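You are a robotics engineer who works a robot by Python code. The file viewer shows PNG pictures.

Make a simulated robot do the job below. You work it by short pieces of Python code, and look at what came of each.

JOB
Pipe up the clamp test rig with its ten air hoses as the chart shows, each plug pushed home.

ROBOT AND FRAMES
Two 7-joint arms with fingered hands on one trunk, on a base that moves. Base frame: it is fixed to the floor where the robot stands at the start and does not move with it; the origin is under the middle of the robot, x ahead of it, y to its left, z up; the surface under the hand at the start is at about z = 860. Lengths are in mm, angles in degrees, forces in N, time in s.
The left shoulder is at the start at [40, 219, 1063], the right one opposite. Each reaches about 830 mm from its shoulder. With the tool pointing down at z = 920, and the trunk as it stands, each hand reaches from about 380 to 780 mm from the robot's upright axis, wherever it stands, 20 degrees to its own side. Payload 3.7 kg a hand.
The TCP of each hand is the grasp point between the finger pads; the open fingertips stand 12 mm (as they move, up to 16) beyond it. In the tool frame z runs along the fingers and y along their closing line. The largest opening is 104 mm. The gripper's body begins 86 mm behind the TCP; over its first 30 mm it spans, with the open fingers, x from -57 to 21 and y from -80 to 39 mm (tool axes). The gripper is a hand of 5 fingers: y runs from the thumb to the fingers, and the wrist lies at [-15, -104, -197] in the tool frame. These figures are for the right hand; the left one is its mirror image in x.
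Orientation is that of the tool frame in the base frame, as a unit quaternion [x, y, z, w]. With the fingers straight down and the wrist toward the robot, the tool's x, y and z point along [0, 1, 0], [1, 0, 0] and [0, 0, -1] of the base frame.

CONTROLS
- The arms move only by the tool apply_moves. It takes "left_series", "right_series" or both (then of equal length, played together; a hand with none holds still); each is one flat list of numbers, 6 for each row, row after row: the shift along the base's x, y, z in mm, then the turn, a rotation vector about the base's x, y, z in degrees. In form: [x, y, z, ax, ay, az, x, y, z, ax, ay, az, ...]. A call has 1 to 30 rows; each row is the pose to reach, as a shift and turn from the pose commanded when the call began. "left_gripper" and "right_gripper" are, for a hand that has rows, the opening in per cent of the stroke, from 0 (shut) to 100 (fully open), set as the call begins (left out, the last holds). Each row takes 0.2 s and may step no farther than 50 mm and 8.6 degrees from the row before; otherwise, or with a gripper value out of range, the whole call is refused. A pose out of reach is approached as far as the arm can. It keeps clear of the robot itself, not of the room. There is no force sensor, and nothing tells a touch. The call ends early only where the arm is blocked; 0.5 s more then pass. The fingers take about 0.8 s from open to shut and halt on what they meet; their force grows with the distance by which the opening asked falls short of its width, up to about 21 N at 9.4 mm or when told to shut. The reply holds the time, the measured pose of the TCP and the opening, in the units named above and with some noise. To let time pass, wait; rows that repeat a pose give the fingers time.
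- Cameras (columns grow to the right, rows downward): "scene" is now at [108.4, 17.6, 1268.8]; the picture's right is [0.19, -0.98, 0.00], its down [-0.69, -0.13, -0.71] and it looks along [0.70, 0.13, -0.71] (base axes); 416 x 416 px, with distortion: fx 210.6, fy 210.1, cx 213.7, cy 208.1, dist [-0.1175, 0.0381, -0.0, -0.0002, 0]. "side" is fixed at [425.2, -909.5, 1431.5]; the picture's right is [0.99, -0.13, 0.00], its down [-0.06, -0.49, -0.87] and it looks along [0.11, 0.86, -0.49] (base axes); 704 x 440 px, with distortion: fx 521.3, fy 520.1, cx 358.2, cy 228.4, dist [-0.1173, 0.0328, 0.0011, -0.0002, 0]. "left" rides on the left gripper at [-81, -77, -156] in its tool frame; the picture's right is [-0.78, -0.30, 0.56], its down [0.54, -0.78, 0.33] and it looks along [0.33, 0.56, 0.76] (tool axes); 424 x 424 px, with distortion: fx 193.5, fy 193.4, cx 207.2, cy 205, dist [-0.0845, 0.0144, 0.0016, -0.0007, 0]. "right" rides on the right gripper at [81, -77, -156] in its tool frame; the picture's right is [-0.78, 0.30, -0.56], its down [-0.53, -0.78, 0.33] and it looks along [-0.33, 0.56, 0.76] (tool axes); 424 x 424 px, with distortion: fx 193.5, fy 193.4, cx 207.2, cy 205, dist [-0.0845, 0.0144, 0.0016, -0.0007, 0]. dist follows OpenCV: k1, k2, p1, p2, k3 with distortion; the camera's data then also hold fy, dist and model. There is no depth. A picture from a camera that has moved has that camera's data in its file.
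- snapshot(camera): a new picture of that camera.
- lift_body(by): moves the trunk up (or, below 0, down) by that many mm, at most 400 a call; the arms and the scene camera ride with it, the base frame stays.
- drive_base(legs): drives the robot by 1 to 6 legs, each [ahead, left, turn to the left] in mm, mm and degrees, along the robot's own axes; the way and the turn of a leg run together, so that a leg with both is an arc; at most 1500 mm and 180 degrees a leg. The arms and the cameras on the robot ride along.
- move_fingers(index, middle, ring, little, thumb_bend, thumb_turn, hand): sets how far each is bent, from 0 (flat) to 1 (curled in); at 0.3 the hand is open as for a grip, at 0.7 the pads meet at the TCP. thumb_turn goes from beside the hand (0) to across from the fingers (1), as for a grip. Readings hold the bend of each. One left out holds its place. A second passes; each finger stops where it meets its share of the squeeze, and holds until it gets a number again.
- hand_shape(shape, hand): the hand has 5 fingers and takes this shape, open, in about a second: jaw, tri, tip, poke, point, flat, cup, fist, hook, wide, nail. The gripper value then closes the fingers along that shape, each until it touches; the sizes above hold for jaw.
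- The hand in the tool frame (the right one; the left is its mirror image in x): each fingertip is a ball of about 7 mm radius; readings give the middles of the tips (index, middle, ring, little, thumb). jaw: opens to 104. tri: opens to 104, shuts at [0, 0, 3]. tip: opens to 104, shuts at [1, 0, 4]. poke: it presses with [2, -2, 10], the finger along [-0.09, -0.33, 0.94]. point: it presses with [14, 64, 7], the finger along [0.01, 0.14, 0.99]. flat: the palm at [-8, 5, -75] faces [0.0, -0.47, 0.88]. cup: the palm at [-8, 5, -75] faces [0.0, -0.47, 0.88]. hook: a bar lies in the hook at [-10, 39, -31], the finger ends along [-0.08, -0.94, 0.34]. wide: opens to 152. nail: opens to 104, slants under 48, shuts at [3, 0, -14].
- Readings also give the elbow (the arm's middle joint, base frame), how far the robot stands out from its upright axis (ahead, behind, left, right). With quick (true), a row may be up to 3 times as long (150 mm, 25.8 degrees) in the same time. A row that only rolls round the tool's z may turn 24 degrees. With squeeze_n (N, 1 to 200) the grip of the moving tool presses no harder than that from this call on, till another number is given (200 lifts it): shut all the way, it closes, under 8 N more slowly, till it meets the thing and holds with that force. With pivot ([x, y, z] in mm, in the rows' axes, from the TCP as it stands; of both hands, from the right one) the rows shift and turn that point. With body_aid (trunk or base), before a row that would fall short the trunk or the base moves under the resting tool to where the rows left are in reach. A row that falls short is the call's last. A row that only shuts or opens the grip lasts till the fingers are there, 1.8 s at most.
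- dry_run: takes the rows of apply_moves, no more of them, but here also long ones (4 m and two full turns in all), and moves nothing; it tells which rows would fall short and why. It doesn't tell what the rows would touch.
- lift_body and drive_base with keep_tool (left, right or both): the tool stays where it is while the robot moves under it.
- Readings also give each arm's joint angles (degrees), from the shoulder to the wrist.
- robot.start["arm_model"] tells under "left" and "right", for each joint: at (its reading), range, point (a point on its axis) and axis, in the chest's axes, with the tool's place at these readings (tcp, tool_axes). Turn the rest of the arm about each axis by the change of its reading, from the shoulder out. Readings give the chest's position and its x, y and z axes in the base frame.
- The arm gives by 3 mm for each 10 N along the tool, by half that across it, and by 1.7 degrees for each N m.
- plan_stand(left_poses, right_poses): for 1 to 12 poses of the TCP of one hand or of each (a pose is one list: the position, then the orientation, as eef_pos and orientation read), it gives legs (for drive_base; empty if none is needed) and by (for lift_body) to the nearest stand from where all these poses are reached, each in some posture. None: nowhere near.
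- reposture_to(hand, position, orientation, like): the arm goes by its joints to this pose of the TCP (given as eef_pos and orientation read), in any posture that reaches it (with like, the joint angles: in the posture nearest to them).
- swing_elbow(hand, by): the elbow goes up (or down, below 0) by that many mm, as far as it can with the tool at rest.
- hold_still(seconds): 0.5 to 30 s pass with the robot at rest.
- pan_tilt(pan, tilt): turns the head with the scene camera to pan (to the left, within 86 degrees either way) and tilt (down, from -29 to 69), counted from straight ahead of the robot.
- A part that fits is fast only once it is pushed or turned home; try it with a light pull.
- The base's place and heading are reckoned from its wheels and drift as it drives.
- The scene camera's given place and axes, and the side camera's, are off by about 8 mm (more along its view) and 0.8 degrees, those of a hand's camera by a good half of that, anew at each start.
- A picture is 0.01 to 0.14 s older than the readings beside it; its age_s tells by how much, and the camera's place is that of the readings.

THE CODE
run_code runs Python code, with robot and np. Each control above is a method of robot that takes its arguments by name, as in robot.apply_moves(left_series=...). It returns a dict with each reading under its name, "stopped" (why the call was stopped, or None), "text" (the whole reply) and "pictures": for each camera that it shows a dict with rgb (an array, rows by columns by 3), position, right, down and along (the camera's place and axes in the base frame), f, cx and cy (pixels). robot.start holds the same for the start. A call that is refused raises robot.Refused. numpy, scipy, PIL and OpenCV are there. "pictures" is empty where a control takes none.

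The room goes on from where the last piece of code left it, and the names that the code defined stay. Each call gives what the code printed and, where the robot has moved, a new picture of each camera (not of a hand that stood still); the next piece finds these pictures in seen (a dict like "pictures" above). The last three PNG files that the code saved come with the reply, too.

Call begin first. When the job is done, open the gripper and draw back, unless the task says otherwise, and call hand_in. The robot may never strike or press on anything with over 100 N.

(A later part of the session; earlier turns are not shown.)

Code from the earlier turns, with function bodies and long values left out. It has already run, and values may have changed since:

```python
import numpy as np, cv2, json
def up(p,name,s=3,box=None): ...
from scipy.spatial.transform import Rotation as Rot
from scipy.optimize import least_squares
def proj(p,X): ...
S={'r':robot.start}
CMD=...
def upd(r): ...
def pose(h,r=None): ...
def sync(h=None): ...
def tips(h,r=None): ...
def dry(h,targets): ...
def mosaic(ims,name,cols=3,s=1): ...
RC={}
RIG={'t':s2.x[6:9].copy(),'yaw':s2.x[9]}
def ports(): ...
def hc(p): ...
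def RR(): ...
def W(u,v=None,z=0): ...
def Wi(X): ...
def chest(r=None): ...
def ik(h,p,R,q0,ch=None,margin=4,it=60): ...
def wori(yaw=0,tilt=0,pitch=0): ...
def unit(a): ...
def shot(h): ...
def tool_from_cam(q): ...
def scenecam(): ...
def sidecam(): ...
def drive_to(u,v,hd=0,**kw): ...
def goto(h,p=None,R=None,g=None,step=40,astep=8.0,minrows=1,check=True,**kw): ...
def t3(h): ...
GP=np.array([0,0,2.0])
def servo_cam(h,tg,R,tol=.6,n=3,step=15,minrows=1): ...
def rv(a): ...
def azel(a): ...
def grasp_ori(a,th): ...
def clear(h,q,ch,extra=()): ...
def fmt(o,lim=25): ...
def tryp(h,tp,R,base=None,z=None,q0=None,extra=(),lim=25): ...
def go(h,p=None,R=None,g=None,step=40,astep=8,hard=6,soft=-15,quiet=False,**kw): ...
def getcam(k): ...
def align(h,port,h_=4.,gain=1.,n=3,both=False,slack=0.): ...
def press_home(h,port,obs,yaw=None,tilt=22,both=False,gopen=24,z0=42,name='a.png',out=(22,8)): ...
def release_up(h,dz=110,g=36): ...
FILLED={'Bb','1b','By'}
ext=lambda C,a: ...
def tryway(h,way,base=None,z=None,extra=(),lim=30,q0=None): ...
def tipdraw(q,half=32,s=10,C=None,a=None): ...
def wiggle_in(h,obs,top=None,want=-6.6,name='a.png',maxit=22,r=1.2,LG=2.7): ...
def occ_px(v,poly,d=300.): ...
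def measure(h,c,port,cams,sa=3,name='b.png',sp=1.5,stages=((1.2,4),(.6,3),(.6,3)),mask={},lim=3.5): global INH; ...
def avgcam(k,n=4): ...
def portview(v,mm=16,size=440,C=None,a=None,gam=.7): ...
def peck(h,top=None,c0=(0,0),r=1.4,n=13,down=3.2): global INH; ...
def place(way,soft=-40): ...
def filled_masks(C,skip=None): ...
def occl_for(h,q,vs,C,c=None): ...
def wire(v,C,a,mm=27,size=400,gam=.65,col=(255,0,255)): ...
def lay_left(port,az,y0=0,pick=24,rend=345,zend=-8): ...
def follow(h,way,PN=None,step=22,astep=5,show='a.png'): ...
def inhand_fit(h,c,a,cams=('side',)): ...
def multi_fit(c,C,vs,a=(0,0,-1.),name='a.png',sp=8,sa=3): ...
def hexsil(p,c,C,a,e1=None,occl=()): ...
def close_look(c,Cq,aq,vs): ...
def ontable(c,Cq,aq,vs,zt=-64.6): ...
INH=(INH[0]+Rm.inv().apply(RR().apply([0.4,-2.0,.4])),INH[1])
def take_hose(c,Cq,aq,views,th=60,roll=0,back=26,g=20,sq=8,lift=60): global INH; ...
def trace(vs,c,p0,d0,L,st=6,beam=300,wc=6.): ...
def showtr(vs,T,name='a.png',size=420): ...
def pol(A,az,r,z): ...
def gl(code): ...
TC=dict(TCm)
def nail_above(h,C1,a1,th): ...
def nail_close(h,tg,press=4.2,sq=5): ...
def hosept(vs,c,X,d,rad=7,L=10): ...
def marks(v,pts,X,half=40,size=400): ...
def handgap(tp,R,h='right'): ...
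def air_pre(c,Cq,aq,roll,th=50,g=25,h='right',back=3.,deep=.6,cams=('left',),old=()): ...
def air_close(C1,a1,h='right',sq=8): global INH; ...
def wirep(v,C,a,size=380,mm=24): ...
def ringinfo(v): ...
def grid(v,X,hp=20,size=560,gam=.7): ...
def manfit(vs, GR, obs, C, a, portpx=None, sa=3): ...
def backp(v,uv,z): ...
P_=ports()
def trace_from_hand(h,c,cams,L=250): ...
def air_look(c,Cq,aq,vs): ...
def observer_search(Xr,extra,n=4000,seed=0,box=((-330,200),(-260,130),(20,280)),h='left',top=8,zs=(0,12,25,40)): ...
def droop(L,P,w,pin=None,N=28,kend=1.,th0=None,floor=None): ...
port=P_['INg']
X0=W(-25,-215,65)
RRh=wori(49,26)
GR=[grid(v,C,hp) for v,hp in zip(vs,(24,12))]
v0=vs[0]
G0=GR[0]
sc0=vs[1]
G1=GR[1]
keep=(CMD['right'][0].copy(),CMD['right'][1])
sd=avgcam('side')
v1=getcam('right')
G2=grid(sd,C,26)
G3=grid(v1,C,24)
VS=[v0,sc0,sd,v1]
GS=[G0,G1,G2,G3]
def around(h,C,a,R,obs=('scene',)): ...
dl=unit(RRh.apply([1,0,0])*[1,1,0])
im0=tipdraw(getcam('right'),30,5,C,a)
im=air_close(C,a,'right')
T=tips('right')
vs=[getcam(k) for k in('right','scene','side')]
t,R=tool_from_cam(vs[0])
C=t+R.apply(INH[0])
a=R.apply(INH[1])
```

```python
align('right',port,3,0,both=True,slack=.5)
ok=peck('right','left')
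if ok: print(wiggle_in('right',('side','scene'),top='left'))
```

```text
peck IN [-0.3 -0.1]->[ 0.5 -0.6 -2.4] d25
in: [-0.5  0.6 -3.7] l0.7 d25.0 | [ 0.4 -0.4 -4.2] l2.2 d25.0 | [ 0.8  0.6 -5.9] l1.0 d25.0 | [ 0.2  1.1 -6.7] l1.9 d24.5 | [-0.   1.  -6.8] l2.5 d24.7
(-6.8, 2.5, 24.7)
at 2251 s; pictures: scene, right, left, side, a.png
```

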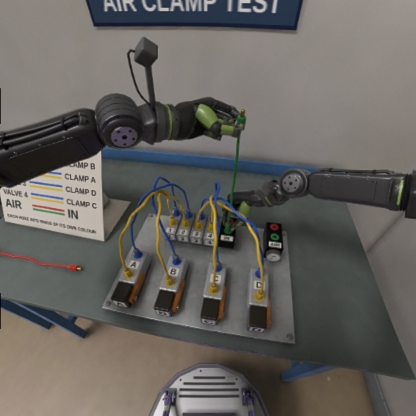

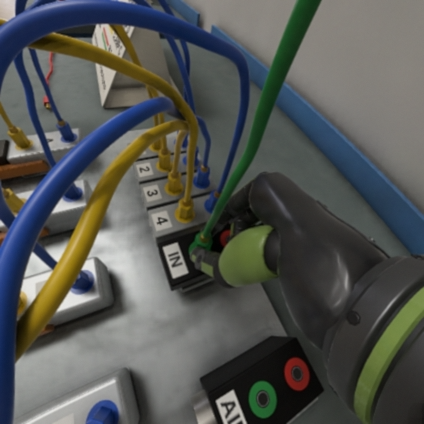

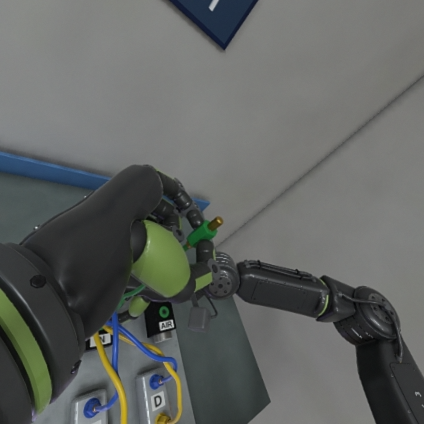

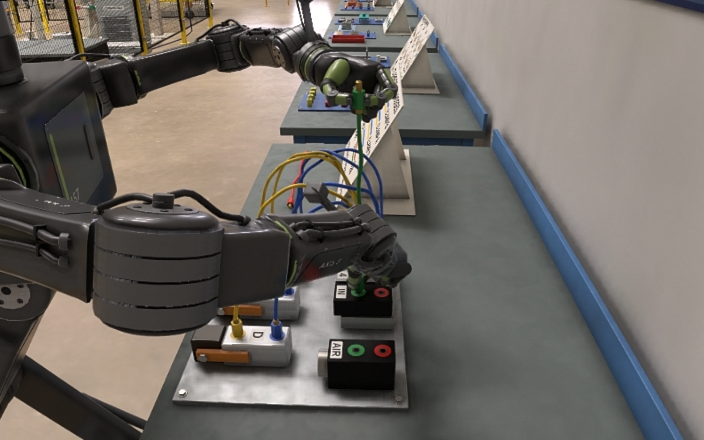

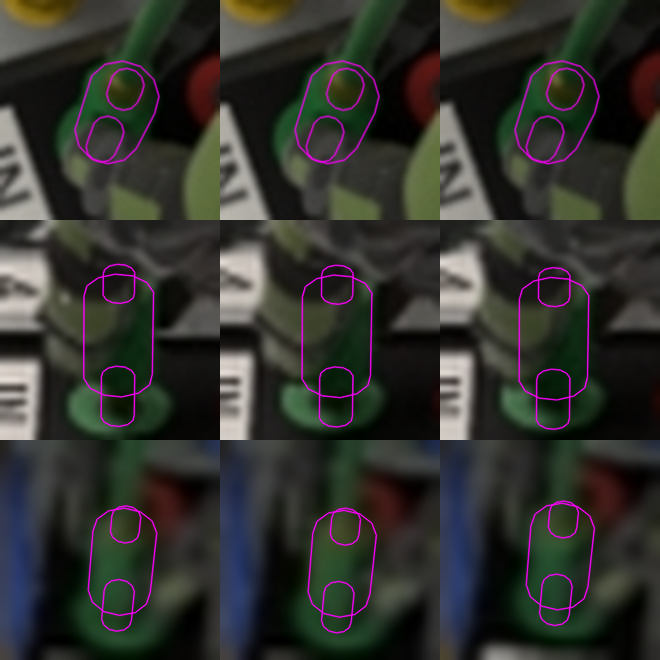

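```python
press_home('right',port,'side',yaw=45,tilt=26,both=True,gopen=23)
qL=S['r']['left_joint angles']; A=Wi(P_['INg'])
def layshort(A,az,y1,zend=15):
    return [(*pol(A,az,r,z),y1*f,t_) for r,z,f,t_ in((50,300,.2,-62),(110,265,.5,-48),(170,200,.8,-30),(208,125,1,-14),(226,60,1,-2),(228,zend,1,4))]
for base,z,az,y1 in((None,None,-60,25),(None,None,-75,15),((-520,-260,-12),1215,-80,5)):
    print(base,az); tryway('left',layshort(A,az,y1)[3:],base=base,z=z,q0=qL)
```

```text
press [(43.2, 4.2), (42.0, 6.0), (40.9, 7.9), (39.9, 9.0), (36.6, 7.6), (36.5, 9.5), (36.3, 11.3)] op 0.2 i [1.7 4.7 5.5] m [ -8.6  -2.1 -55.3] t [  1.  -10.5   4.4]
None -60
(66, -348, 125, 25, -14) short64 clear [99, -19, -106, 50, 71, -66, 102]
(75, -364, 60, 25, -2) short105 clear [91, -19, -108, 51, 65, -68, 100]
(76, -365, 15, 25, 4) short116 Cy4y:fore2 Db3b:fore7 Cb4b:fore12 Dy3y:fore13 blk:thumb13 [86, -19, -109, 51, 59, -68, 98]
None -75
(16, -369, 125, 15, -14) short44 clear [101, -19, -104, 58, 71, -66, 100]
(20, -386, 60, 15, -2) short92 clear [94, -19, -108, 60, 66, -68, 99]
(21, -388, 15, 15, 4) short130 Cy4y:fore1 blk:thumb5 Db3b:fore9 Dy3y:fore9 Cb4b:fore16 [84, -19, -105, 54, 58, -76, 96]
(-520, -260, -12) -80
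(-2, -373, 125, 5, -14) clear [103, 19, -106, 101, 60, -72, 112]
(1, -391, 60, 5, -2) clear [98, 7, -111, 88, 61, -76, 107]
(2, -393, 15, 5, 4) clear [94, 2, -115, 81, 61, -77, 105]
at 2266 s; pictures: scene, right, left, side, a.png
```

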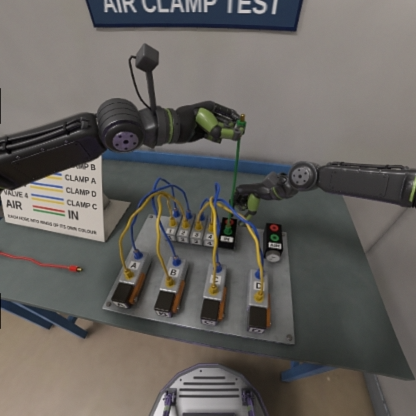

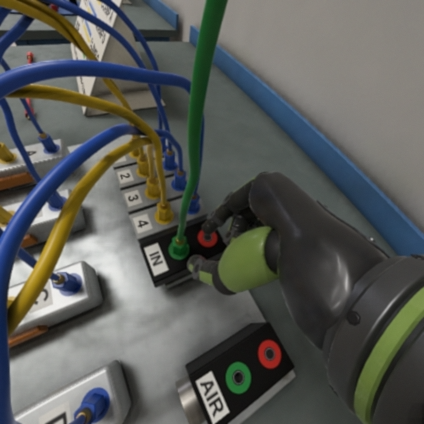

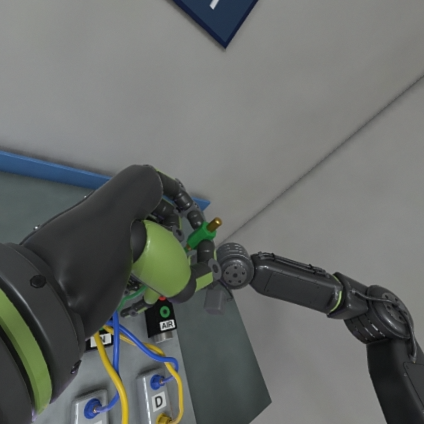

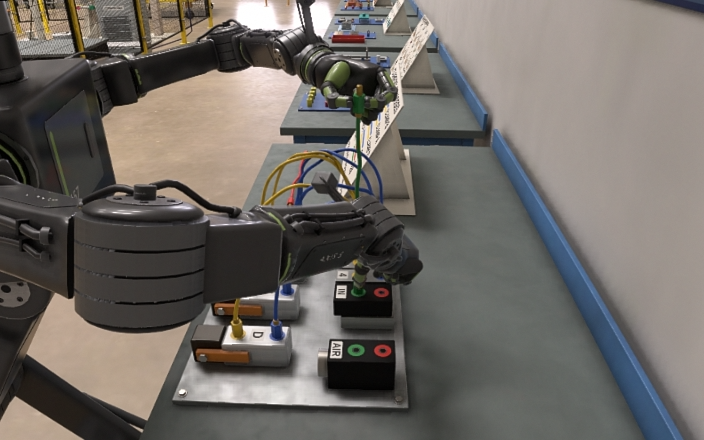

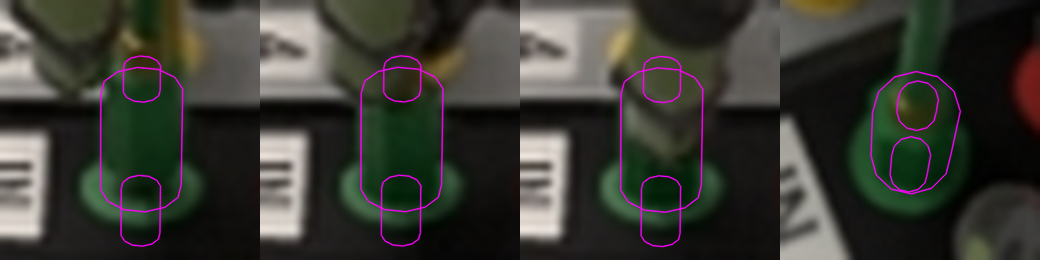

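```python
FILLED.add('INg')
go('right',W(-10,-260,80),wori(42,26),step=20,soft=-40)
go('right',W(-60,-420,130),wori(20,15)); go('right',W(-175,-490,120),wori(0,10))
layL=layshort(A,-80,5)
follow('left',layL[:2],step=10,astep=3,show=None)
drive_to(-520,-260,-12,keep_tool='left')
upd(robot.lift_body(by=float(1215-chest()[0][2]),keep_tool='left')); sync()
print(Wi(pose('left')[0]),Wi(pose('right')[0]),t3('left'))
cams=[scenecam(),hc(shot('right')),hc(shot('left'))]
for v in cams: print(ringinfo(v))
```

```text
25.2 25.5 
base [-516.6 -257.5  -11.8]
[ -18.1 -282.8  252. ] [-276.3 -666.6  135.3] op 10.1 i [ -4.3  12.2 -13.5] m [  9.6  -3.  -56.4] t [ -3.5 -14.5 -14.4]
[('INr', (5.45, [11.085218103207309, 2.4038508599607633], 12.8)), ('AIRr', (0.16, [-1.661751091191022, -0.8385726618481875], 13.9)), ('AIRg', (0.32, [-2.0085510817805163, -0.9038252105326547], 13.7))]
[('INr', None), ('AIRr', None), ('AIRg', None)]
[('INr', None), ('AIRr', None), ('AIRg', (0.12, [-1.5970792923016437, 0.8045783803993376], 12.6))]
at 2282 s; pictures: scene, right, left, side
```

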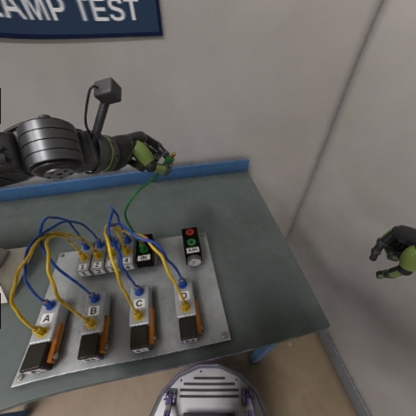

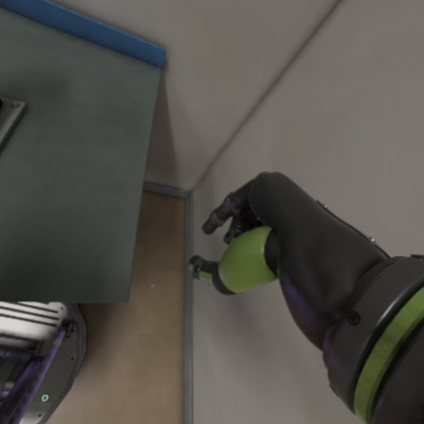

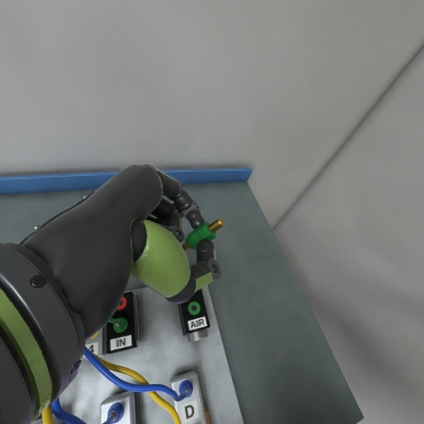

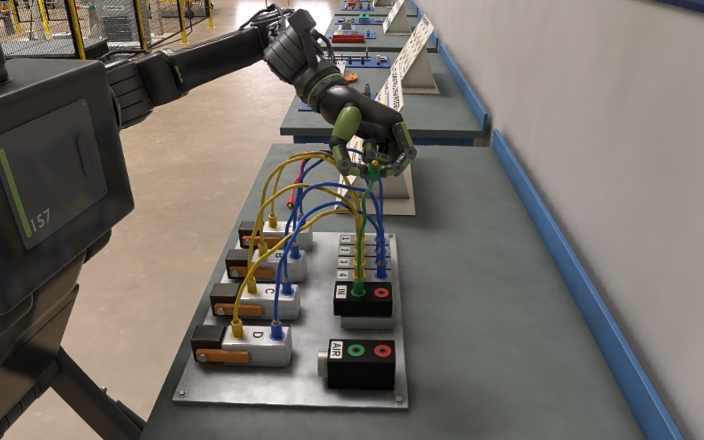

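```python
RIG['t']=RIG['t']+RR().apply([-1.7,0,0]); P_=ports()
follow('left',layL[2:],step=12,astep=3,show='b.png')
release_up('left',dz=120)
upd(robot.hold_still(seconds=2))
cams=[scenecam(),hc(shot('left'))]
for v in cams: print(ringinfo(v))
up(sidecam()['rgb'][180:440,200:520],'a.png',3)
```

```text
26.7 26.7 26.7 26.7 
[('INr', (5.94, [11.518769342986966, 0.4454208958676635], 12.7)), ('AIRr', (0.76, [-1.5400779475175055, 0.16222073674352228], 13.2)), ('AIRg', (0.32, [-0.3225541450467557, -0.8539095705504519], 13.8))]
[('INr', None), ('AIRr', None), ('AIRg', (1.12, [14.346566060599086, 19.099857399376685], 10.2))]
at 2297 s; pictures: scene, left, side, b.png, a.png
```

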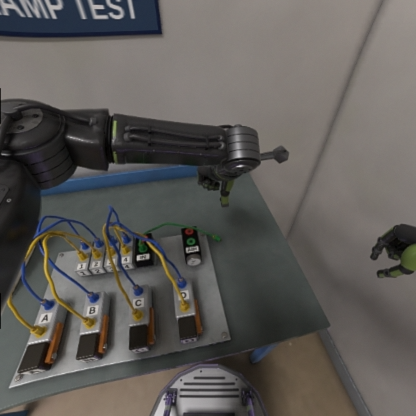

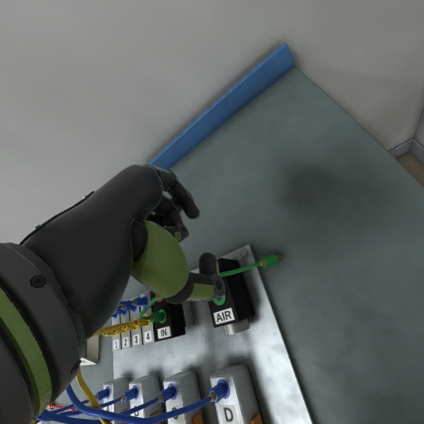

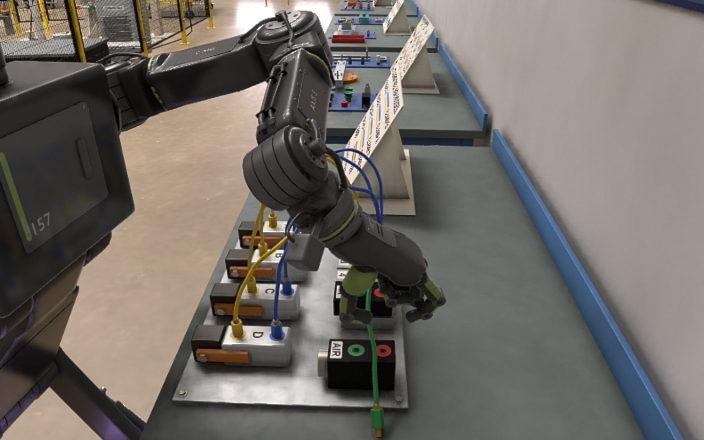

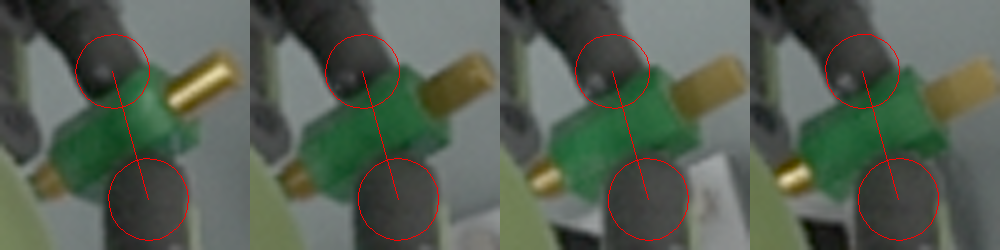

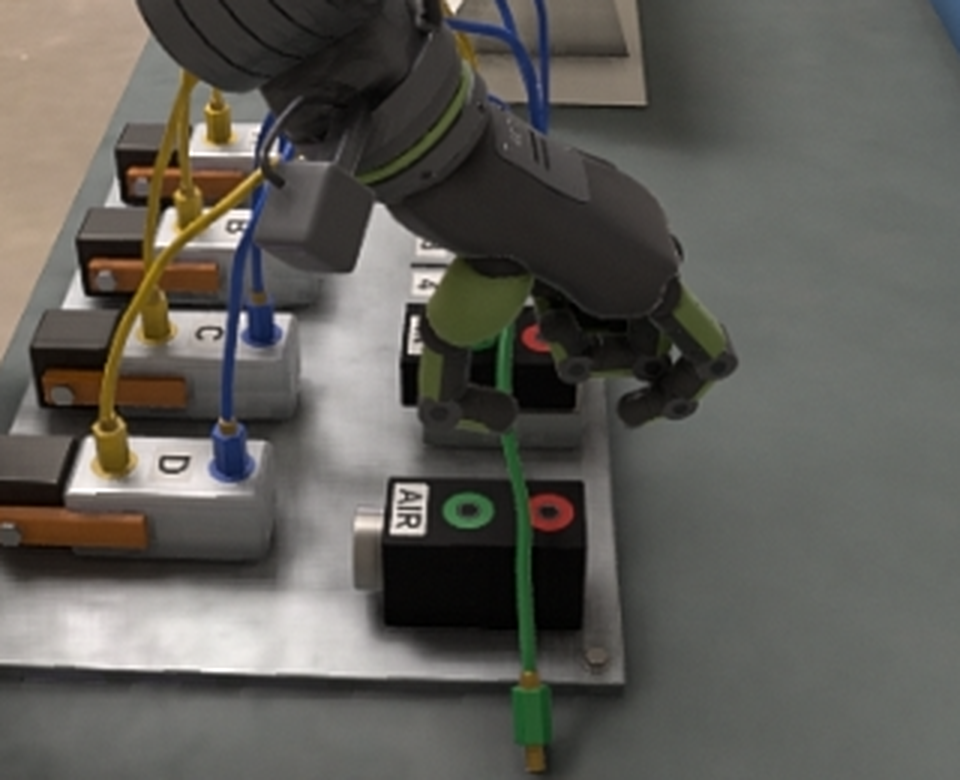

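```python
go('left',W(-90,-300,240),wori(0,-15),step=25)
go('left',W(-200,-180,270),wori(-5,-25),step=25)
upd(robot.hand_shape(shape='tip',hand='left')); sync(); goto('left',g=25,minrows=3)
go('right',W(-150,-520,120),wori(0,10)); go('right',W(20,-440,50),wori(15,15),step=25)
cams=[scenecam(),hc(shot('left')),hc(shot('right'))]
for v in cams: print(ringinfo(v))
vs=[getcam(k) for k in('right','scene','side')]; X0=W(-10,-385,-44)
GR=[grid(v,X0,hp) for v,hp in zip(vs,(34,16,26))]; mosaic([g[0] for g in GR],'a.png',3)
```

```text
Traceback (most recent call last):
  File "code292", line 2, in <module>
    go('left',W(-200,-180,270),wori(-5,-25),step=25)
    ~~^^^^^^^^^^^^^^^^^^^^^^^^^^^^^^^^^^^^^^^^^^^^^^
  File "code70", line 14, in go
    r=goto(h,p,R,g=g,step=step,astep=astep,**kw)
  File "code35", line 7, in goto
    if 'every row' not in t: raise Short(t.split(h+' fingertips')[0])
                             ^^^^^^^^^^^^^^^^^^^^^^^^^^^^^^^^^^^^^^^^
Short: left hand would fall short: row 1 (row 1: joint 4 at its end (1 is at the shoulder); short by 43.0 mm and 3.0 degrees; the last pose is in reach with the trunk moved by -50.0 mm; with body_aid the robot looks for a place from which the rows are in reach)
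at 2299 s; pictures: scene, left, side
```

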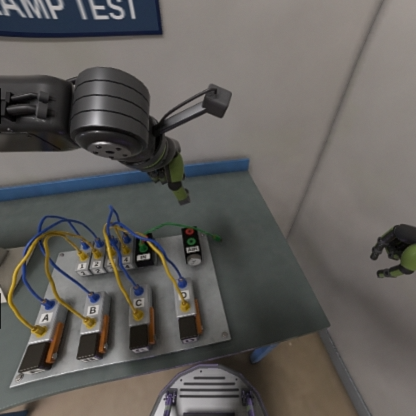

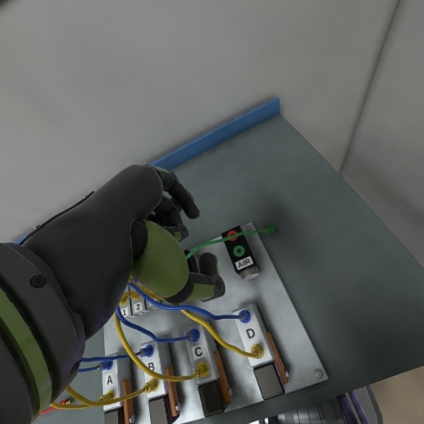

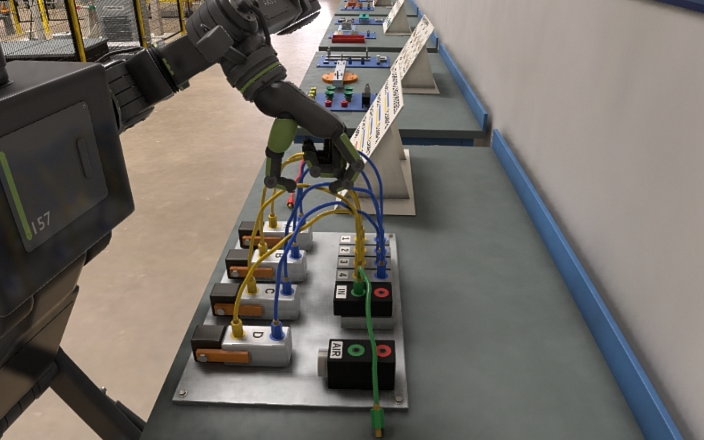

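```python
qL=S['r']['left_joint angles']
for cand in ((200,-190,90,-45,0,22),(180,-200,110,-45,-10,15),(150,-190,130,-45,-15,10),(130,-170,150,-40,-15,5)):
    R=wori(*cand[3:]); tp=W(*cand[:3]); cam=tp+R.apply(TC['left']); d=(P_['AIRg']+[0,0,12]-cam)@(R.as_matrix()@RC['left'])
    print(cand,tryp('left',tp,R,q0=qL,lim=50),'cam',Wi(cam).round(),'px',(d[:2]/d[2]*193+206).round(),round(np.linalg.norm(d)),dry('left',[(tp,R)])['text'][:22].strip())
```

```text
(200, -190, 90, -45, 0, 22) Bb1b:fore48 Ab2b:fore50 j4=69 cam [  50. -155.  206.] px [842. 206.] 260 every row is in reach
(180, -200, 110, -45, -10, 15) clear j4=63 cam [  58. -153.  252.] px [544. 256.] 300 every row is in reach
(150, -190, 130, -45, -15, 10) clear j4=66 cam [  48. -141.  286.] px [434. 249.] 330 every row is in reach
(130, -170, 150, -40, -15, 5) clear j4=73 cam [  34. -140.  315.] px [405. 243.] 353 every row is in reach
at 2299 s; pictures: scene, side
```

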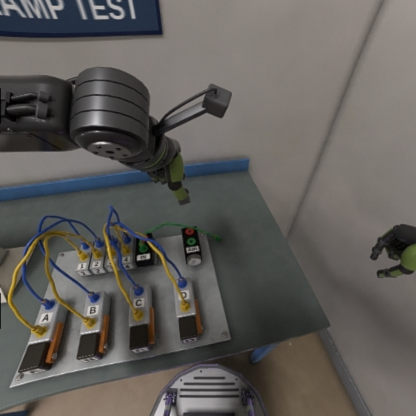

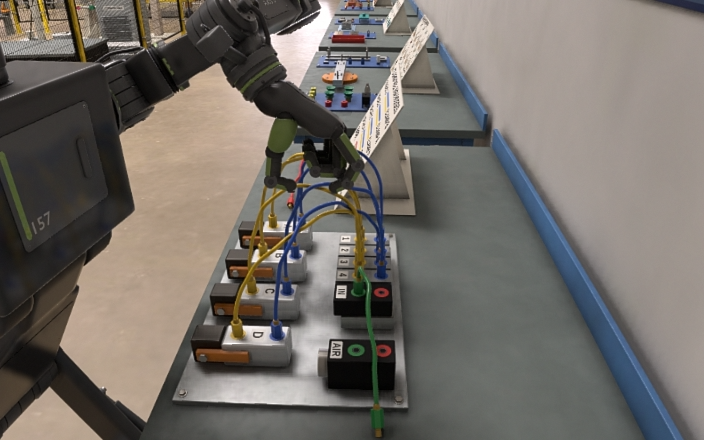

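```python
rng=np.random.default_rng(2); res=[]; ch=chest(); Xp=(P_['AIRg']+P_['AIRr'])/2+[0,0,12]
for i in range(6000):
    tp=np.array([rng.uniform(60,220),rng.uniform(-260,-100),rng.uniform(10,170)]); an=(rng.uniform(-75,-15),rng.uniform(-50,5),rng.uniform(-25,20)); R=wori(*an); cam=W(*tp)+R.apply(TC['left']); d=(Xp-cam)@(R.as_matrix()@RC['left'])
    if d[2]<100: continue
    px=d[:2]/d[2]*193+206; cr=Wi(cam)
    if 255<px[0]<385 and 80<px[1]<340 and cr[0]>25 and cr[1]>-185: res.append((np.linalg.norm(d),tp,an,cr,px))
res.sort(key=lambda r:r[0]); k=0; print(len(res))
for dist,tp,an,cr,px in res[:90]:
    q,e,p_=ik('left',W(*tp),wori(*an),qL,ch); o=clear('left',q,ch,[('INg','AIRg'),('INr','AIRr')])
    if e<1 and q[3]>25 and min(v[0] for v in o.values())>28:
        print(tp.round().tolist(),np.round(an).tolist(),'cam',cr.round().tolist(),round(dist),px.round(),fmt(o,40),round(q[3])); k+=1
        if k>5: break
```

```text
2193
[124.0, -219.0, 22.0] [-73.0, -4.0, -3.0] cam [36.0, -174.0, 188.0] 226 [345. 120.] Bb1b:fore29 Ab2b:fore36 53
[135.0, -230.0, 47.0] [-72.0, -2.0, 4.0] cam [34.0, -169.0, 199.0] 238 [368. 143.] Bb1b:fore34 Ab2b:fore39 57
[94.0, -175.0, 21.0] [-49.0, -18.0, -17.0] cam [56.0, -176.0, 210.0] 248 [356. 151.] Bb1b:fore35 Ab2b:fore39 56
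[78.0, -189.0, 32.0] [-69.0, -15.0, -15.0] cam [31.0, -175.0, 219.0] 250 [291. 133.] clear 55
[103.0, -208.0, 47.0] [-37.0, -23.0, -3.0] cam [40.0, -178.0, 227.0] 256 [362. 235.] Bb1b:fore35 Ab2b:fore38 72
[90.0, -168.0, 36.0] [-68.0, -13.0, -21.0] cam [47.0, -175.0, 224.0] 257 [305. 109.] clear 48
at 2299 s; pictures: none, as the robot has not moved
```

```python
go('left',W(30,-220,250),wori(-35,-17,-5),step=25)
upd(robot.hand_shape(shape='tip',hand='left')); sync(); goto('left',g=20,minrows=4)
OBS_AIR=((92,-180,60),(-62,-16,-15))
go('left',W(100,-185,170),wori(*OBS_AIR[1]),step=25); go('left',W(*OBS_AIR[0]),wori(*OBS_AIR[1]),step=20)
go('right',W(-150,-520,120),wori(0,10)); go('right',W(5,-430,30),wori(15,15),step=25)
cams=[scenecam(),hc(shot('left')),hc(shot('right'))]
for v in cams: print(ringinfo(v))
vs=[getcam(k) for k in('right','scene','left')]; X0=W(-10,-385,-44)
GR=[grid(v,X0,hp) for v,hp in zip(vs,(34,16,22))]; mosaic([g[0] for g in GR],'a.png',3)
```

```text
[('INr', (5.58, [12.235948284771265, 2.685375728730127], 12.7)), ('AIRr', (0.74, [-1.645573638866353, -0.20253743834589977], 13.2)), ('AIRg', (0.33, [-0.35049687731162915, -0.8036974236792932], 13.8))]
[('INr', (0.09, [-0.6452340647966941, -0.2311304426432864], 12.1)), ('AIRr', (0.09, [-0.45601284663471225, -0.0834584898973826], 12.3)), ('AIRg', None)]
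[('INr', (3.41, [-5.045181211972295, -1.3198206686726264], 9.0)), ('AIRr', None), ('AIRg', (0.13, [0.2535454995405208, -0.6883508061139297], 12.1))]
at 2312 s; pictures: scene, right, left, side, a.png
```

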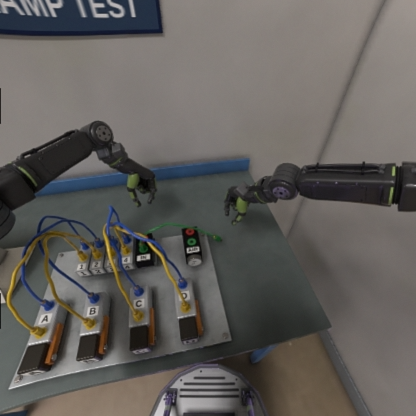

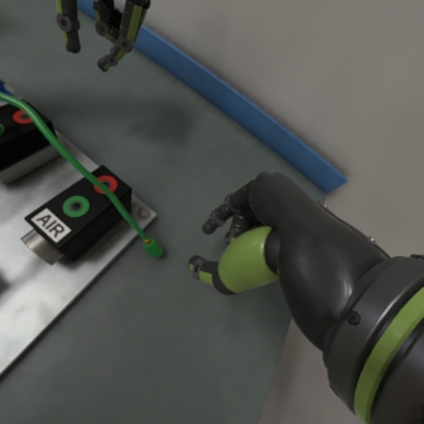

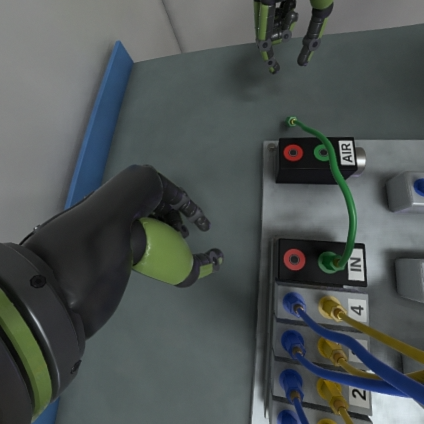

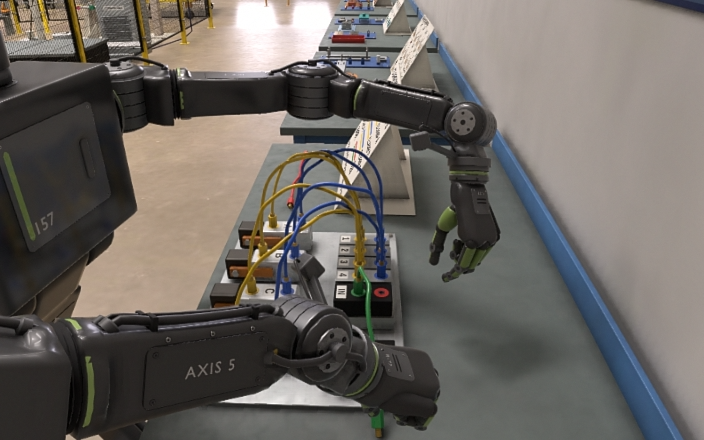

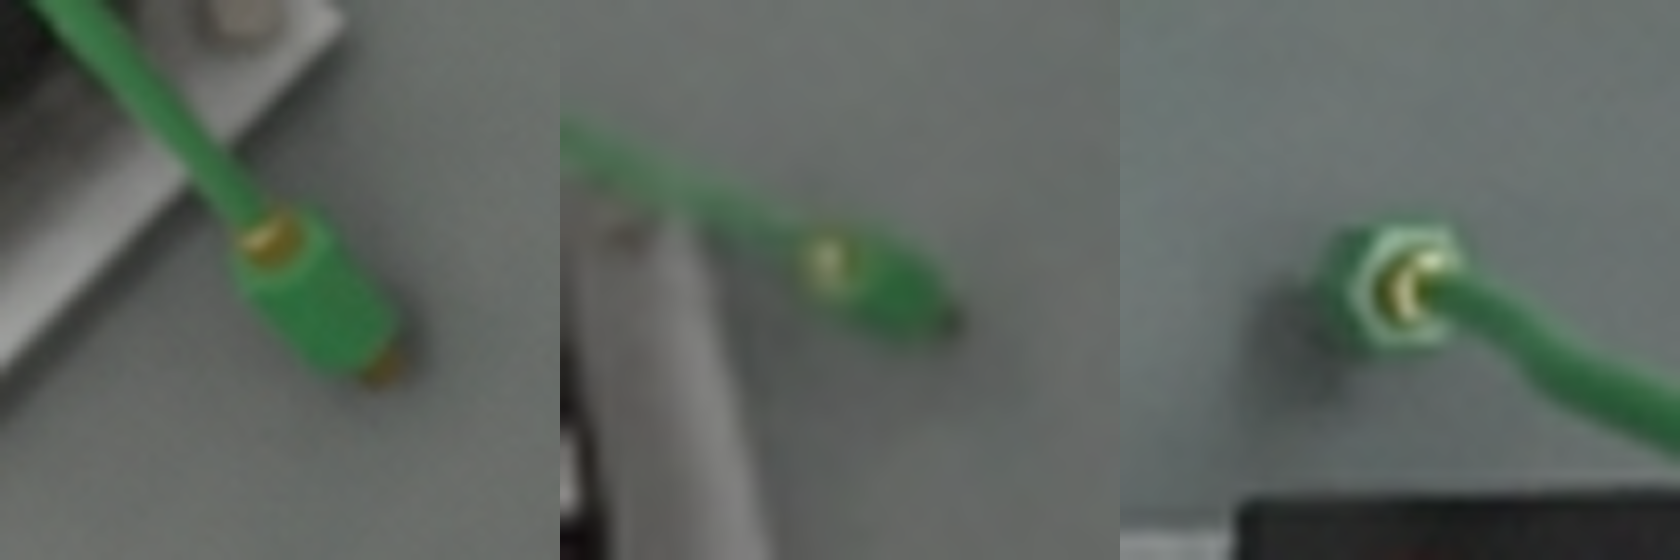

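```python
RIG['t']=RIG['t']+RR().apply([-.3,-.4,0]); P_=ports(); port=P_['AIRg']
a0=RR().apply([np.cos(np.radians(-83))*.6,np.sin(np.radians(-83))*.6,-.8])
Cq,aq=manfit(vs,GR,[(0,-11.5,283,252,1),(0,11.5,348,335,.7),(0,24,382,372,1),(1,-11.5,283,268,1),(1,11.5,345,298,.6),(1,24,388,320,.7),(2,-11.5,288,288,1),(2,11.5,248,292,.7)],X0,a0,sa=15)
print(Wi(Cq),azel(aq),'tip low z',Wi(Cq)[2]+24*aq[2]-3.6*np.sqrt(1-aq[2]**2))
def hexfrom(v,G,pts,C,a,s=-11.5,e1=None):
    e1=unit(np.cross([0,0,1],a)) if e1 is None else e1; e1=unit(e1-a*(e1@a)); e2=np.cross(-a,e1); Q=np.array([least_squares(lambda x:proj(v,C+s*a+x[0]*e1+x[1]*e2)[0]-G[1](*p),[0,0]).x for p in pts]); Q-=Q.mean(0)
    z=np.exp(6j*(np.arctan2(Q[:,1],Q[:,0])+np.pi/6)).mean(); print('radii',np.linalg.norm(Q,axis=1).round(1),'flat at',round(np.degrees(np.angle(z))/6,1),'quality',round(abs(z),2))
hexfrom(vs[2],GR[2],[(258,232),(320,228),(348,285),(320,345),(258,345),(228,288)],Cq,aq)
sd=getcam('side'); mosaic([wire(v,Cq,aq,size=380) for v in vs+[sd]],'a.png',4)
for roll in(30,-30):
    R=Rot.from_rotvec(-aq*np.radians(roll))*grasp_ori(aq,52); print(roll,tryp('right',Cq-R.apply(GP),R,q0=S['r']['right_joint angles'],lim=40))
```

```text
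shifts {} C-port [ 31.2 -82.7 -45.9] tip [ 33.2 -97.3 -64.9] lean [  4.7 -34.9] res [ 0.3  0.3  0.3 -0.5 -0.1  0.  -0.8 -0.2  0.2  0.6 -0.4  0.6  0.3  0.2 -0.1 -0.5  0.   0.1]
[  -6.8 -387.7  -45.9] (np.float64(-82.3), np.float64(-52.1)) tip low z -67.06710138080986
radii [8.  7.7 7.3 8.3 7.6 7.5] flat at 25.8 quality 0.98
30 blk:palmA26 table:knuck37 j4=75
-30 Db3b:cam17 blk:thumb34 table:thumb38 j4=104
at 2312 s; pictures: a.png
```

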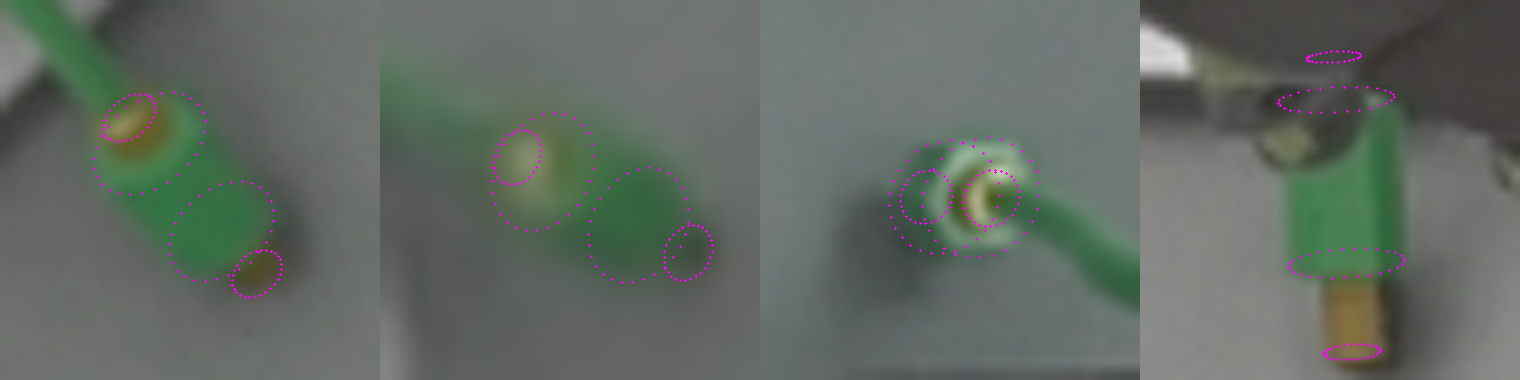

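```python
def air_go(C1,a1,roll,th=50,g=25,h='right',back=3.,deep=.4,cams=('left',),pre=True):
    R=Rot.from_rotvec(-a1*np.radians(roll))*grasp_ori(a1,th); n=np.array([np.sin(np.radians(th)),0,np.cos(np.radians(th))]); G=np.array([1.,0,3.7])-deep*n
    if pre:
        go(h,C1-(back+15)*a1-R.apply(G+30*n),R,step=14,astep=5,g=g); go(h,C1-back*a1-R.apply(G+24*n),R,step=14,astep=5)
        q=getcam(h); S['off'][h]=np.clip(CMD[h][0]-tool_from_cam(q)[0],-4,4); im0=wire(q,C1,a1,size=420)
    tg=C1-back*a1-R.apply(G); q,e=servo_cam(h,tg,R,tol=.6,n=4,step=7); print('resid',R.inv().apply(e))
    mosaic(([im0] if pre else [])+[tipdraw(q,30,7,C1,a1)]+[wire(getcam(k),C1,a1,size=420) for k in cams],'a.png',4); return R
Cq=Cq+RR().apply([0,-.5,.7])
Rg=air_go(Cq,aq,26,th=52,cams=('left','scene'))
```

```text
resid [ 0.   0.3 -0.4]
at 2318 s; pictures: scene, right, side, a.png
```

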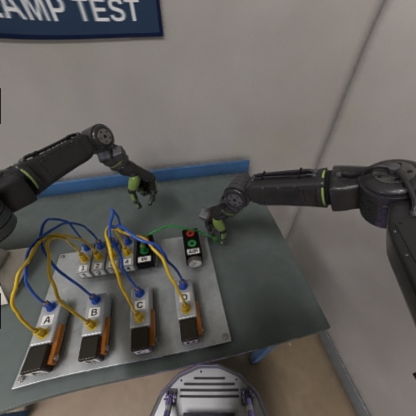

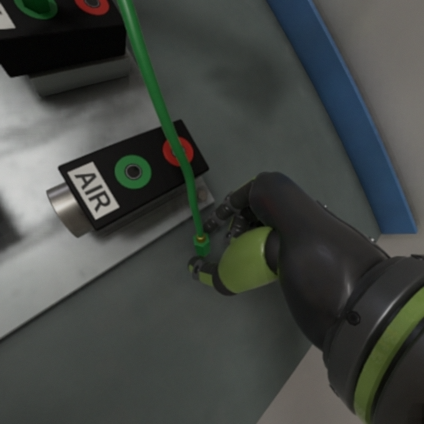

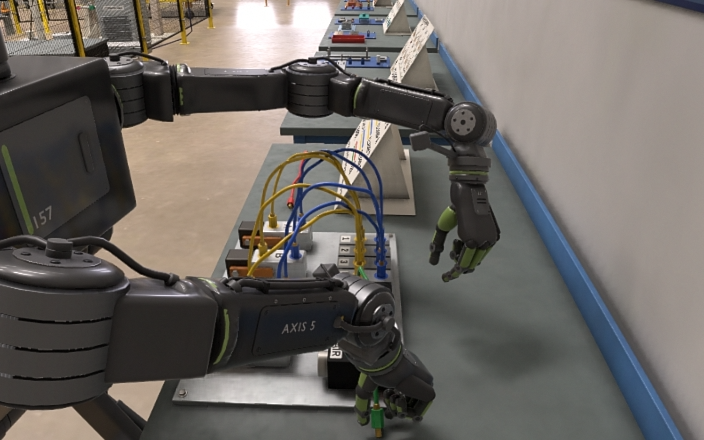

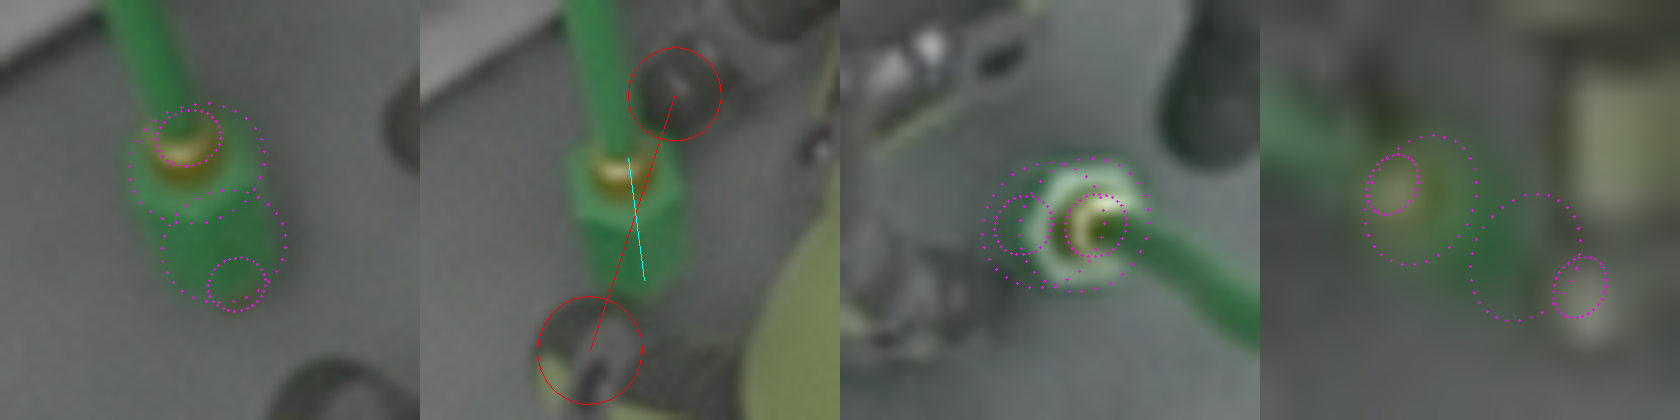

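```python
n_=Rg.apply([np.sin(np.radians(52)),0,np.cos(np.radians(52))]); Cq=Cq+1.2*n_
goto('right',CMD['right'][0]+1.1*n_,minrows=2); im0=tipdraw(getcam('right'),30,5,Cq,aq)
im=air_close(Cq,aq); T=tips('right'); print('d',np.linalg.norm(T[0]-T[4]))
goto('right',CMD['right'][0]+[0,0,20],step=10); print(t3('right'))
place([(-12,-390,20,33,150),(-22,-368,55,32,162),(-32,-335,58,31,174),(-38,-305,42,30,180)])
vs=[getcam(k) for k in('right','left','scene')]; t,R=tool_from_cam(vs[0]); C=t+R.apply(INH[0]); a=R.apply(INH[1]); print(rv(C+24*a-port),rv(a)*57.3)
mosaic([im0,im,wire(vs[0],C,a,size=300)]+[wirep(v,C,a,300,34) for v in vs[1:]],'a.png',5)
```

```text
op 11.3 i [ 0.9 10.3  3.5] m [ -6.6  -3.  -57. ] t [ -0.3 -13.9   2.8]
(array([-0.5, -1.8,  7.7]), array([-0.6, -0. ,  0.8]))
d 24.23984323381651
op 11.3 i [ 0.9 10.3  3.5] m [ -7.6  -1.8 -59.1] t [ -0.3 -13.9   2.8]
24.2 24.2 24.2 24.2 
[-0.7 -2.2 17.3] [ -0.2  -0.1 -57.3]
at 2326 s; pictures: scene, right, side, a.png
```

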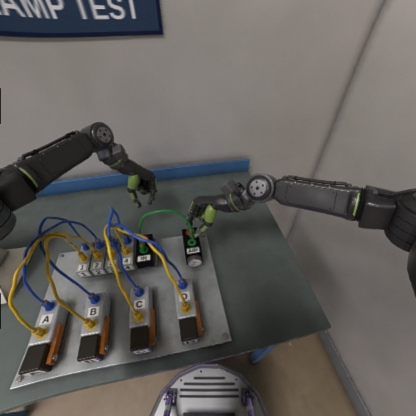

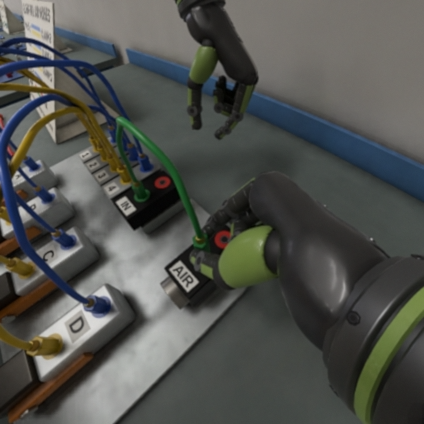

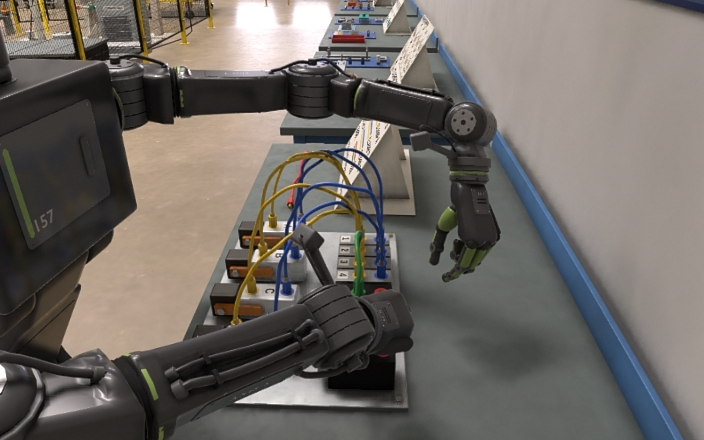

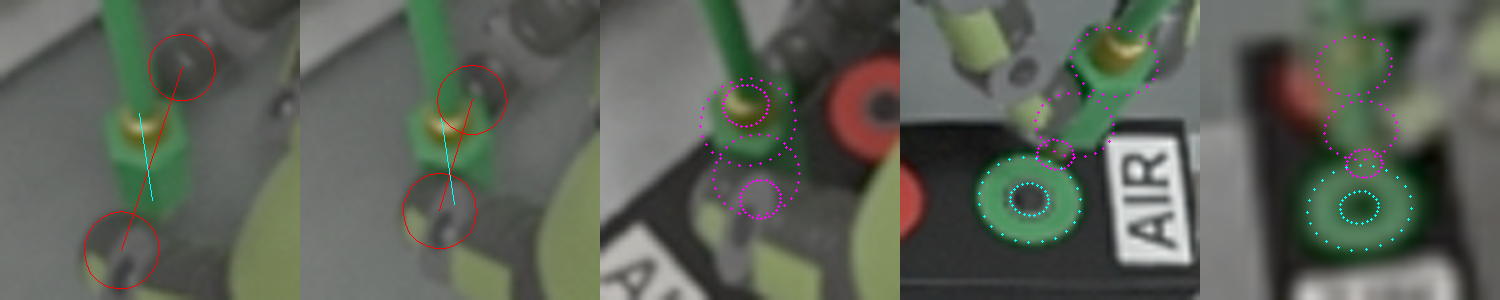

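```python
align('right',port,4,1.)
vs=[getcam(k) for k in('right','left','scene')]; t,R=tool_from_cam(vs[0]); C=t+R.apply(INH[0]); a=R.apply(INH[1]); print(rv(C+24*a-port))
mosaic([wire(vs[0],C,a)]+[wirep(v,C,a,400,26) for v in vs[1:]],'b.png',3)
ok=peck('right',None)
if ok: print(wiggle_in('right',('left','scene')))
```

```text
[ 0.2 -0.6  3.9]
peck IN [-0.   0.4]->[ 0.4  0.7 -2.3] d24
in: [-0.4 -0.3 -3.8] l0.5 d24.2 | [ 0.4  0.4 -5.2] l1.1 d24.2 | [ 0.3 -0.1 -5.6] l2.3 d24.2 | [ 0.2  0.4 -5.8] l2.5 d24.7 | [ 0.   0.1 -6. ] l2.5 d24.7 | [ 0.9 -0.8 -6.2] l2.6 d24.7 | [-0.8  0.3 -6.6] l2.3 d24.7 | [ 0.2  0.4 -8.1] l1.2 d24.7 | [ 0.8  0.8 -8.6] l2.1 d24.7
(-8.6, 2.1, 24.7)
at 2334 s; pictures: scene, right, side, b.png, a.png
```

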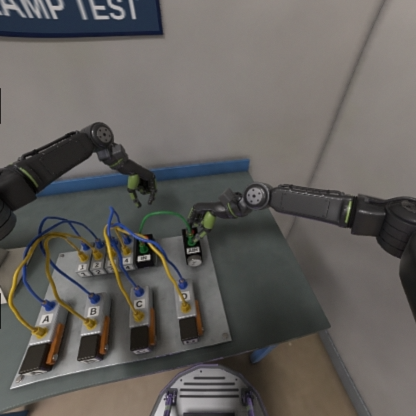

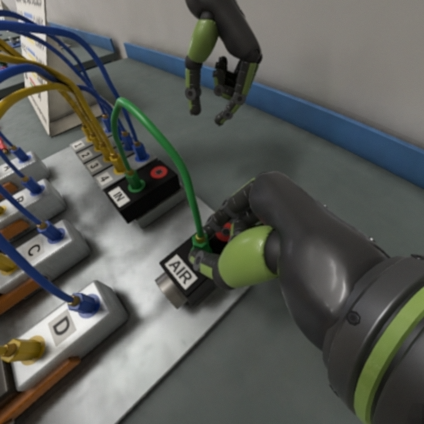

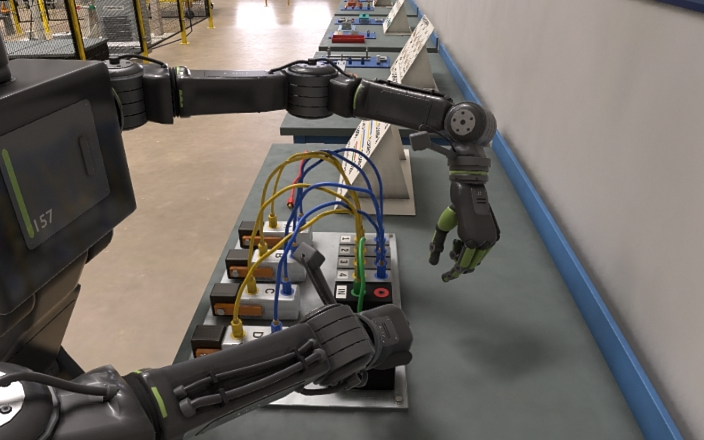

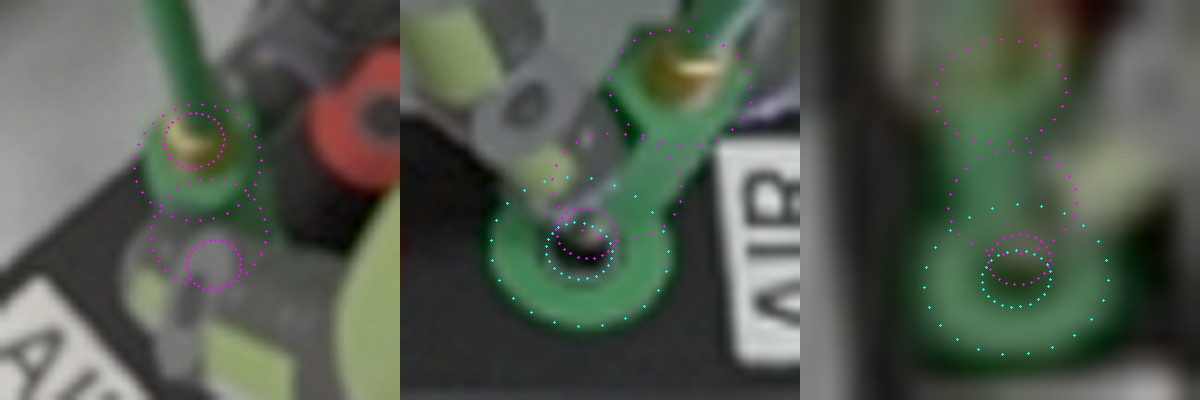

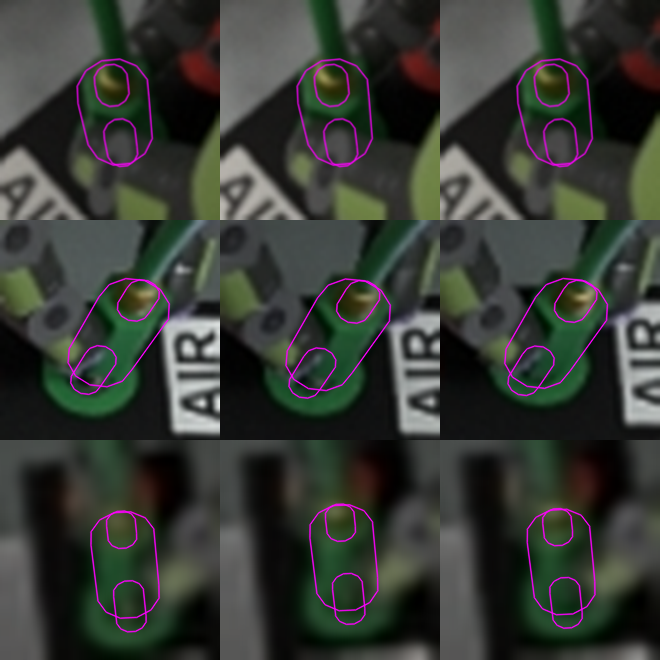

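```python
press_home('right',port,'left',yaw=28,tilt=26,gopen=23)
```

```text
press [(41.5, 2.3), (40.2, 3.9), (39.6, 6.4), (38.5, 7.3), (35.1, 5.9), (34.7, 7.5), (33.7, 8.5), (33.1, 9.9)] op 0.1 i [2.  5.4 4.9] m [ -9.4  -3.4 -55.1] t [ 2.  -9.7  4.3]
at 2348 s; pictures: scene, right, side, a.png
```

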